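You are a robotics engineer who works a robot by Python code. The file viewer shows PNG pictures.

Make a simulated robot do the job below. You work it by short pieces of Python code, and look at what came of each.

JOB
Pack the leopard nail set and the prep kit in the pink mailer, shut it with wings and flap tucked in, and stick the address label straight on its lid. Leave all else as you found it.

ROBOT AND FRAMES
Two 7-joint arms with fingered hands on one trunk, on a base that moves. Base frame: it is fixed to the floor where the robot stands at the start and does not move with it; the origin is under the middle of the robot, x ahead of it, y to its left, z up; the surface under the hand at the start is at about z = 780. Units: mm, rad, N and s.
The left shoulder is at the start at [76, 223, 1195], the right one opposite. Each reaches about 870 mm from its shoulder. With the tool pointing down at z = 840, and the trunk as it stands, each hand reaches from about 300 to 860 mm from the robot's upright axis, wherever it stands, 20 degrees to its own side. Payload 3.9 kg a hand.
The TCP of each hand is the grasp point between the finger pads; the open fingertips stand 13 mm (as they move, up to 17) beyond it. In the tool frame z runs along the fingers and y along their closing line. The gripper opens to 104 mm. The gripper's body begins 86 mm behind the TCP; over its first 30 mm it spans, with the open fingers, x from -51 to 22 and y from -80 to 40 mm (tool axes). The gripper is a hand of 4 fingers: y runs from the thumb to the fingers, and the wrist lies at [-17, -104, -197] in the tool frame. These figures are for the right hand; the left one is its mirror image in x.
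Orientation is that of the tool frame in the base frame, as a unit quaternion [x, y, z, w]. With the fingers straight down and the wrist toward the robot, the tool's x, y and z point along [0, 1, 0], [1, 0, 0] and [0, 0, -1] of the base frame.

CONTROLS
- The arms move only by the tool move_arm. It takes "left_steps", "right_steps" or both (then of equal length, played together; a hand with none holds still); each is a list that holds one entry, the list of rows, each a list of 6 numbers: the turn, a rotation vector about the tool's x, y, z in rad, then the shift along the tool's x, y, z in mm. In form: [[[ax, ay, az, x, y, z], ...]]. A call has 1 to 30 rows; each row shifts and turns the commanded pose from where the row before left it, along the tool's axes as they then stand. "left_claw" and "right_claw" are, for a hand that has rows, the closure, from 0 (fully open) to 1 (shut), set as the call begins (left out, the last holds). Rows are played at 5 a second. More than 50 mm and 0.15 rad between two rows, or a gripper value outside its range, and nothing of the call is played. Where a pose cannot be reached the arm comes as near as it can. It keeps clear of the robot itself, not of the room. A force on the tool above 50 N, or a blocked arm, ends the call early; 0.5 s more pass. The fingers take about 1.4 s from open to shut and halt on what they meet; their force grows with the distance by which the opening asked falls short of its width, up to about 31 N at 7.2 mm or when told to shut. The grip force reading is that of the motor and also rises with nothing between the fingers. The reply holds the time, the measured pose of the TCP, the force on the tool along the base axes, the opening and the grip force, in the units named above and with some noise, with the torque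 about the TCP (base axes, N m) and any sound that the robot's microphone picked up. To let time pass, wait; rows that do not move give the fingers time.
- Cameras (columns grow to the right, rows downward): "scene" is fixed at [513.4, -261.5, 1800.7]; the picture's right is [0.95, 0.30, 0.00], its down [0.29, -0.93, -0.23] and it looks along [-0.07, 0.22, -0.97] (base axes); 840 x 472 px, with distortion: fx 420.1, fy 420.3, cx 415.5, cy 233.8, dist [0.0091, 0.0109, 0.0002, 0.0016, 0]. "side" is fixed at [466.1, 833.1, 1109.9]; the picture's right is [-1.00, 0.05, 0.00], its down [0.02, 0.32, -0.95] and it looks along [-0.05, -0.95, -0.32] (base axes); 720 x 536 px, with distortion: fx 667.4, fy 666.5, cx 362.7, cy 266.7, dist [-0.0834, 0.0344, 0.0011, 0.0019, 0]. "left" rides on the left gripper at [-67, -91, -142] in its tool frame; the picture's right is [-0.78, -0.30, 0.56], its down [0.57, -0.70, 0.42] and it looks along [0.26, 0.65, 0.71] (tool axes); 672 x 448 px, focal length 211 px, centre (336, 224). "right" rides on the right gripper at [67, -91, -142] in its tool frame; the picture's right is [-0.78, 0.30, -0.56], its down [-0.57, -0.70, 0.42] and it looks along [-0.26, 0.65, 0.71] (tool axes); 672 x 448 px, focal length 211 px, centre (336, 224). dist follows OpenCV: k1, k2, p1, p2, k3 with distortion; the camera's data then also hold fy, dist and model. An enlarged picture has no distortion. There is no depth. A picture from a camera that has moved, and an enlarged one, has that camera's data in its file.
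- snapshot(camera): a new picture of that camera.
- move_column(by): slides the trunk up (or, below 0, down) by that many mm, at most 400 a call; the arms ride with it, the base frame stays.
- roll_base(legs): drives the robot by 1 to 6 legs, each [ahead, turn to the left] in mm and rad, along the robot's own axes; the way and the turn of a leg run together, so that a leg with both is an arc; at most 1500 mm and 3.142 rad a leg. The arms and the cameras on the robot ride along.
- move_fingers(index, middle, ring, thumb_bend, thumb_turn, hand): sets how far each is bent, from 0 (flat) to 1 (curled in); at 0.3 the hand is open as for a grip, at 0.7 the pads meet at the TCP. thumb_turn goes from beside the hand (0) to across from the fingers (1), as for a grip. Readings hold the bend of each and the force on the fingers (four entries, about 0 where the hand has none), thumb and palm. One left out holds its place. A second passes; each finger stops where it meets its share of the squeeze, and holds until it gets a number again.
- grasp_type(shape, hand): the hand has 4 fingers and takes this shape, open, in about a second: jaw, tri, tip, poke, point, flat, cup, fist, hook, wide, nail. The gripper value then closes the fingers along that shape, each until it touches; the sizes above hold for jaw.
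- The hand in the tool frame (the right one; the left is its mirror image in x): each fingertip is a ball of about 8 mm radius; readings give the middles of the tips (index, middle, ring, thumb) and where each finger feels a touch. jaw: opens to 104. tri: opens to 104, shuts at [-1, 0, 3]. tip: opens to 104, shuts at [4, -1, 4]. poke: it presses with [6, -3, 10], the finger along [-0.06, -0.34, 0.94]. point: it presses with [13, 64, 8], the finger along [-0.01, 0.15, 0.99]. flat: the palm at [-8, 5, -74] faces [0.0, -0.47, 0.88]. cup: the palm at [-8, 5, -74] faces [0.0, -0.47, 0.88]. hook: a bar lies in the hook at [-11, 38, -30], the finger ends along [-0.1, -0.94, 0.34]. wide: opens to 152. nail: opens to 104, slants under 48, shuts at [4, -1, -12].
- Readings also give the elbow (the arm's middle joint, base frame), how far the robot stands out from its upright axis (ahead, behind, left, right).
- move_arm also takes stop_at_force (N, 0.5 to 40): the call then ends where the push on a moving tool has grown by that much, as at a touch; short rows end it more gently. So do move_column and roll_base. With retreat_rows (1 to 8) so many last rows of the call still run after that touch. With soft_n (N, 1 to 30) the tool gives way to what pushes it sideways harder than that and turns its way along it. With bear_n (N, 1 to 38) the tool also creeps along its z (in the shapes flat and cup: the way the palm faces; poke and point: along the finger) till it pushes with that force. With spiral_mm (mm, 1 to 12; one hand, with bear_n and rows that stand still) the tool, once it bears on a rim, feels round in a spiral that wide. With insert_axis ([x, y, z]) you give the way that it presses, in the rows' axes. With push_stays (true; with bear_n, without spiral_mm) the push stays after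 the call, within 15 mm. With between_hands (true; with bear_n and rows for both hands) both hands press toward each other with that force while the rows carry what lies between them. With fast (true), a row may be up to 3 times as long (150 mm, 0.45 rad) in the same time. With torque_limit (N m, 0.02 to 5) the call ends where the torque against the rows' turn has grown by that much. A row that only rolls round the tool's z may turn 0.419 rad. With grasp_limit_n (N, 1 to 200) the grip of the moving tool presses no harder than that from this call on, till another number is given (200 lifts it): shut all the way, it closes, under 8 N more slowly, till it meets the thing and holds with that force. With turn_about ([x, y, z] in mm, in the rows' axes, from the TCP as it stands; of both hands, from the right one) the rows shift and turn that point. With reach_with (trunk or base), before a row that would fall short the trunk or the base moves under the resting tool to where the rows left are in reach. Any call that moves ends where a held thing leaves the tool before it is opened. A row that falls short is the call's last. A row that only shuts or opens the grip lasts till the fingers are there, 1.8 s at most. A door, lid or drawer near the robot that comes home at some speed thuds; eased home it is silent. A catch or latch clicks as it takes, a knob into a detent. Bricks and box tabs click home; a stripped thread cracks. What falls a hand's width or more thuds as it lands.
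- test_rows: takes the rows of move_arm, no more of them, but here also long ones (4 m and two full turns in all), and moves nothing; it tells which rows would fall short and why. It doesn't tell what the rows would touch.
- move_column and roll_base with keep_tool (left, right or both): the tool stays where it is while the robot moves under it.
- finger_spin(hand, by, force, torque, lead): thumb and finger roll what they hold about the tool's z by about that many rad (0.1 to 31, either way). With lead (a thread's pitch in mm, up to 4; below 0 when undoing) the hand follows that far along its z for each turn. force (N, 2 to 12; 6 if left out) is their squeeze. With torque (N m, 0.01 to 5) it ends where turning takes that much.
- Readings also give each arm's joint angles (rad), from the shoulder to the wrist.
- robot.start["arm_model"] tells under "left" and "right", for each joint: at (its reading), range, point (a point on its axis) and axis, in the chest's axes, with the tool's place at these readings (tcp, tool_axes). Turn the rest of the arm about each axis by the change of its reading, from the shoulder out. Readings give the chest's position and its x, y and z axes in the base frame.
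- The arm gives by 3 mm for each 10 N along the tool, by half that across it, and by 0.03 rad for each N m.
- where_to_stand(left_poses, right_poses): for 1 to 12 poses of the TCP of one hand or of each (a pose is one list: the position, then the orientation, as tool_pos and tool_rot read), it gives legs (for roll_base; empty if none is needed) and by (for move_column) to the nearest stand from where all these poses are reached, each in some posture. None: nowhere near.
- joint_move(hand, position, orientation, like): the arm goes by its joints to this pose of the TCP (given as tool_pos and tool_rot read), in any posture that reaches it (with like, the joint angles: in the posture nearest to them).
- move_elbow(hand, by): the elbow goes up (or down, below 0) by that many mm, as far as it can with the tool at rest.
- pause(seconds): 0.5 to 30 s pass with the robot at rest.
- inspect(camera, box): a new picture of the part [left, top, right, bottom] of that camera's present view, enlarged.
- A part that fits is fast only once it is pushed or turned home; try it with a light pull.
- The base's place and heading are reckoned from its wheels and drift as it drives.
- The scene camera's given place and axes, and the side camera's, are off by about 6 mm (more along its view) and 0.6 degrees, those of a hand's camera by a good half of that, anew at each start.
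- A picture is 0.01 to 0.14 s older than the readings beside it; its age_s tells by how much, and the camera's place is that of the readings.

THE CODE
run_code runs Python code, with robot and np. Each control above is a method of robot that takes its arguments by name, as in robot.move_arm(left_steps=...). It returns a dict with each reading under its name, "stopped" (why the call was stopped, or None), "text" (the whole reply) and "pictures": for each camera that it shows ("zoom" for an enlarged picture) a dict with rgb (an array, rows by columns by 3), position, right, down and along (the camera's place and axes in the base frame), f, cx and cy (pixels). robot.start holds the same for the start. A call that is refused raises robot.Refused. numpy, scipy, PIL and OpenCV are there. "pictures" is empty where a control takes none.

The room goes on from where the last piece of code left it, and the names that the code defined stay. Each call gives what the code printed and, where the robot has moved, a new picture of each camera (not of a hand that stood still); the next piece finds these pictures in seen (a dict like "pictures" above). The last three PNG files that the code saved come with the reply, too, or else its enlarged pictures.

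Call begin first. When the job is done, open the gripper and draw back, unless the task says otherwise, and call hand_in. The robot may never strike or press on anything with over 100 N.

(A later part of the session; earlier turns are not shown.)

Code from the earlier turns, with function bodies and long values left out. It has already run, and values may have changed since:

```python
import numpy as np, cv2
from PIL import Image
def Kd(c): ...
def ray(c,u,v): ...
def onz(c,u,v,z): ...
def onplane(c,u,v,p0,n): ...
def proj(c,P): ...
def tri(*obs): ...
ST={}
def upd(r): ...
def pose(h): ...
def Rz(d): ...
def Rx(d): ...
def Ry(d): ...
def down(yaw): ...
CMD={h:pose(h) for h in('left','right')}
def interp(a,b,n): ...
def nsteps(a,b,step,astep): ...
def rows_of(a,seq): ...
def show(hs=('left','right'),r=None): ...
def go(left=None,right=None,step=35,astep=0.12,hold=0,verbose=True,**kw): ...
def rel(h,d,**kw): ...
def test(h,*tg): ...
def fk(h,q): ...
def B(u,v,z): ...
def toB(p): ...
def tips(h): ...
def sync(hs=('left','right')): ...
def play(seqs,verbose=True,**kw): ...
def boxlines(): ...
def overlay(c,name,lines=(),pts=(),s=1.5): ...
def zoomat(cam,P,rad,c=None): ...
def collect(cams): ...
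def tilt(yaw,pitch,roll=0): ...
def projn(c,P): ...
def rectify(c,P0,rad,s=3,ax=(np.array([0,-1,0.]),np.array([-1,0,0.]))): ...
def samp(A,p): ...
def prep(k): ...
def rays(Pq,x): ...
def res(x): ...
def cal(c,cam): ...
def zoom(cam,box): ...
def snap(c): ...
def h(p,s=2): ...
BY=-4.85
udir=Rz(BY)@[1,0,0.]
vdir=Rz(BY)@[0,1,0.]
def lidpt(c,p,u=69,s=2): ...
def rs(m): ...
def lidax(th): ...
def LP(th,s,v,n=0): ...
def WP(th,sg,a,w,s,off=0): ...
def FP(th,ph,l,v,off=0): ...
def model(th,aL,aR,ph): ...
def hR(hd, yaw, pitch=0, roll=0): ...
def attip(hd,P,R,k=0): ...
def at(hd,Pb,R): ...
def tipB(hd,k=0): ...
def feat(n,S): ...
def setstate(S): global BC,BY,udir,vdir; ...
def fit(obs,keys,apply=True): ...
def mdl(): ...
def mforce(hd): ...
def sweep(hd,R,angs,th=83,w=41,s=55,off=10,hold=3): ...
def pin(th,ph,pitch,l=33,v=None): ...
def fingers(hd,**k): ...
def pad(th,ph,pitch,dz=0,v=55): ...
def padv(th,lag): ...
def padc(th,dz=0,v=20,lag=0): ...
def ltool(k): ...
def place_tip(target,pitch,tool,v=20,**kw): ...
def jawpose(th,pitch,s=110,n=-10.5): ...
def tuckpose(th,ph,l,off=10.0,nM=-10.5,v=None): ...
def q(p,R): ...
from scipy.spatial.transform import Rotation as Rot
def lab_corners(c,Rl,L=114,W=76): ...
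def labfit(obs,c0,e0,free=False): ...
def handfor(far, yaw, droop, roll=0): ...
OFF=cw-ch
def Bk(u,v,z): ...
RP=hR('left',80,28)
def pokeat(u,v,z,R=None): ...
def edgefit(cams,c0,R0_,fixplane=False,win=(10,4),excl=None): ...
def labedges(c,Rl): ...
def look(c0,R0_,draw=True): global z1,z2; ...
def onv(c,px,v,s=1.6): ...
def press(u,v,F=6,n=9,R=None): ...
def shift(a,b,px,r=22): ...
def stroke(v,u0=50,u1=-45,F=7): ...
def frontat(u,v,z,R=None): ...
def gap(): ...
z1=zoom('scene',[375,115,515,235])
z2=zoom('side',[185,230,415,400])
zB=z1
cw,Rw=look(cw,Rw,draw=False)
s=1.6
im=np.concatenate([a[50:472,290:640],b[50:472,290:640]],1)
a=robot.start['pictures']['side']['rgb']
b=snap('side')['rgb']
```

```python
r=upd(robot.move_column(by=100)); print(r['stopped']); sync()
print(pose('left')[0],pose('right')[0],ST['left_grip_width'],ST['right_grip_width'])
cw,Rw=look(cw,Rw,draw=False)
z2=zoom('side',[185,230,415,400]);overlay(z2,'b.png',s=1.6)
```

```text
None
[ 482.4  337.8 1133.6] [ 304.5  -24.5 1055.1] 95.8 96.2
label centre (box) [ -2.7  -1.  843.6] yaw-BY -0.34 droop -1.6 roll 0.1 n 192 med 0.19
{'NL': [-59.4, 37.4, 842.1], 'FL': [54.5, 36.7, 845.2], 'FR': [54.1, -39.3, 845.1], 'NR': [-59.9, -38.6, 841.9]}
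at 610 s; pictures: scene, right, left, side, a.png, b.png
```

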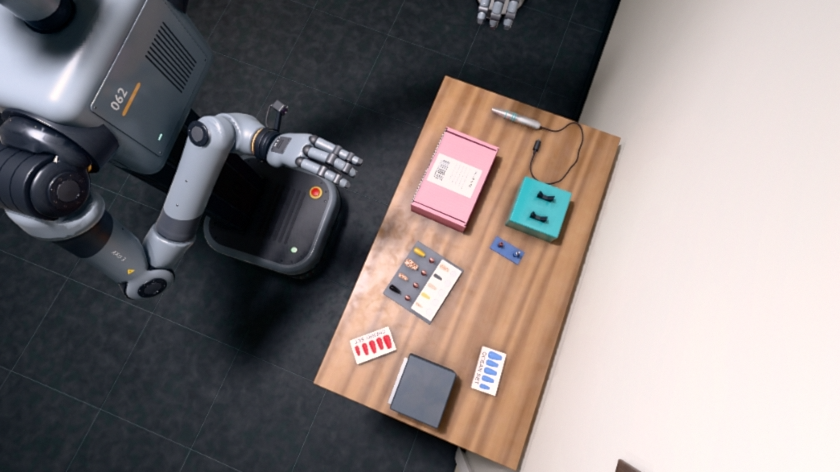

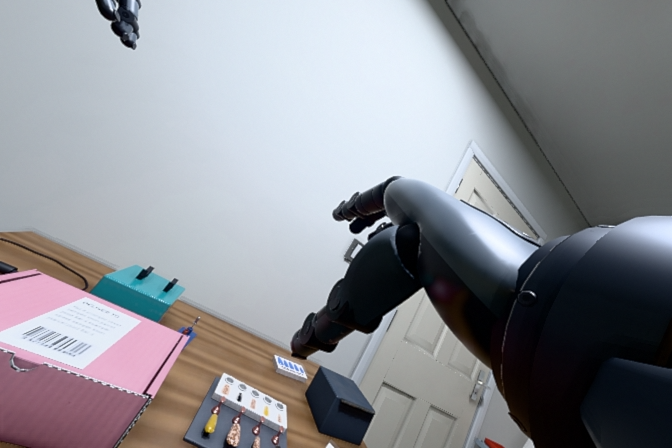

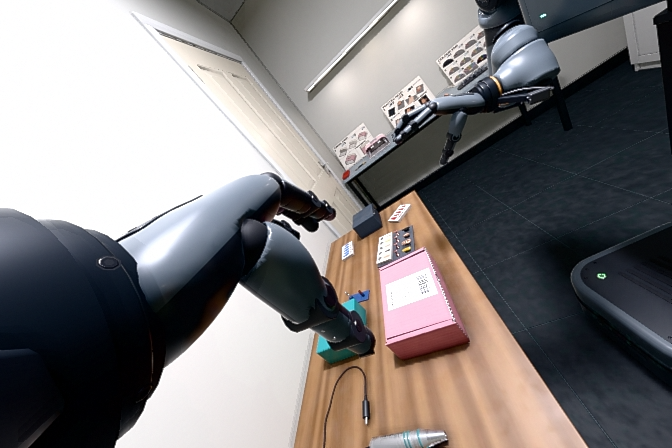

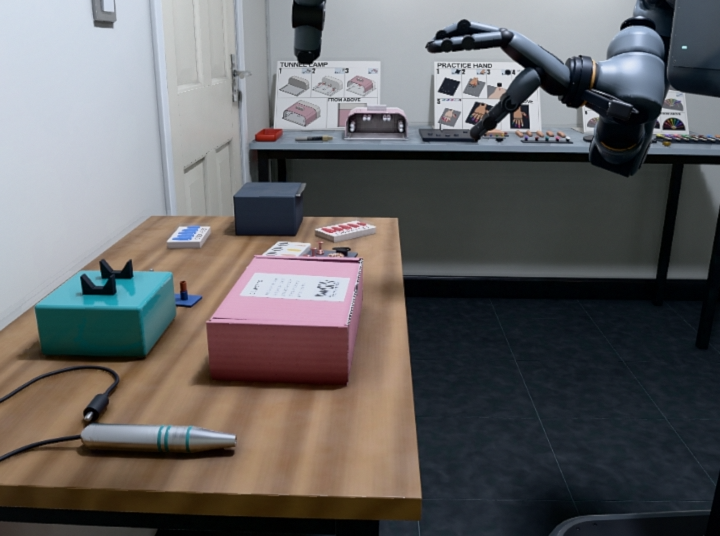

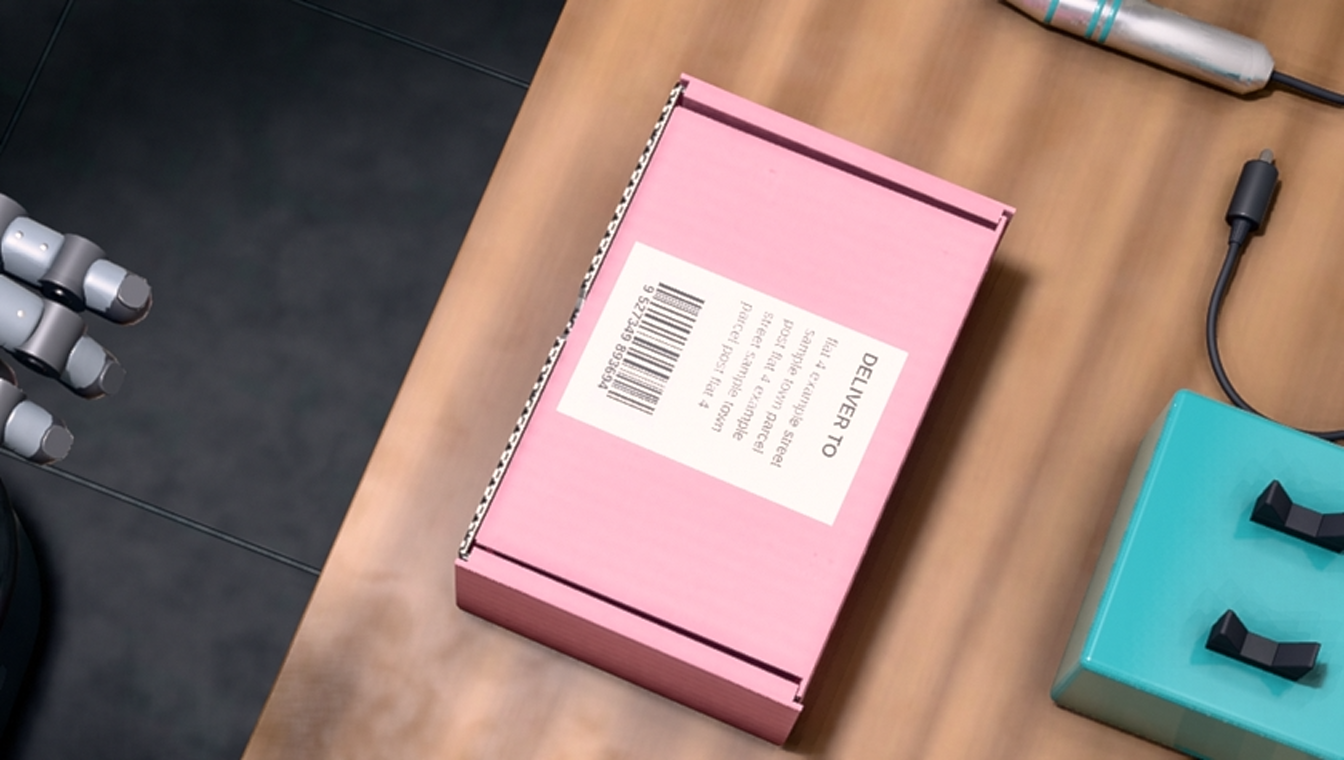

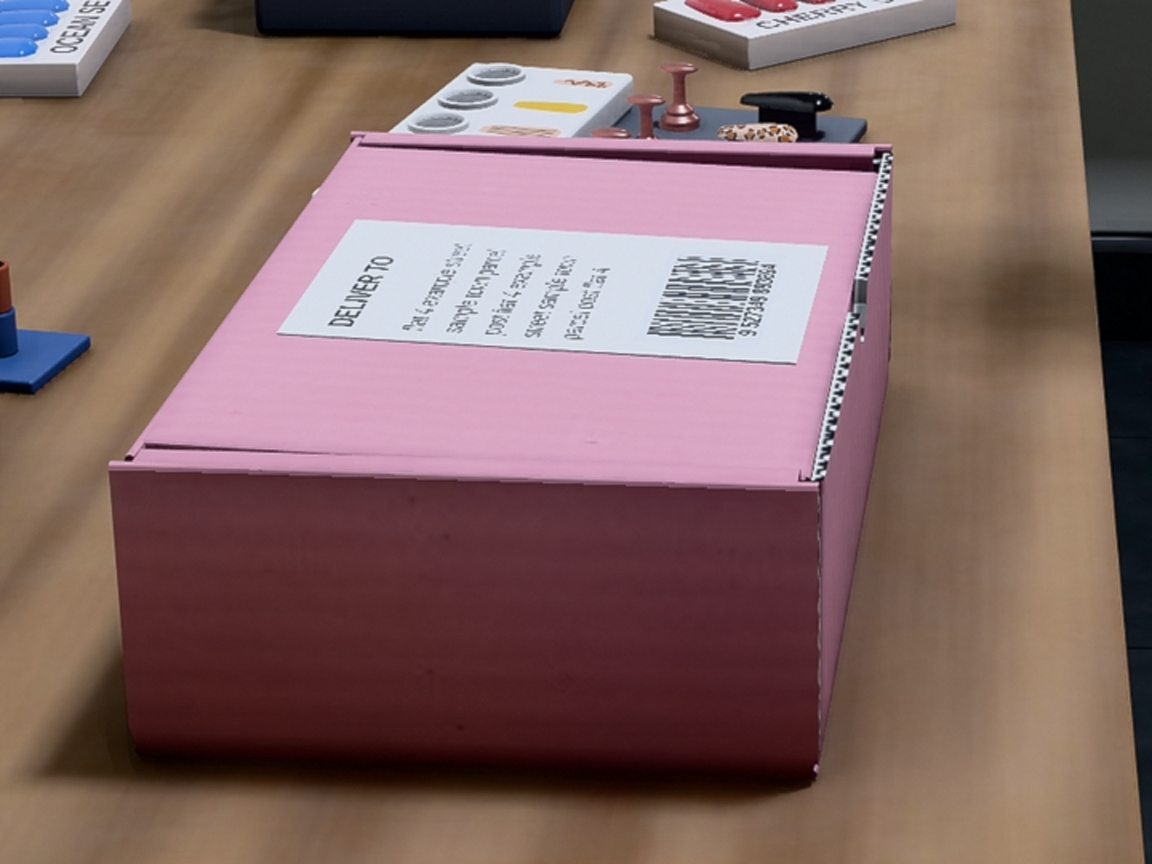

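Request:
hand_in()

```text
Handed in.
```

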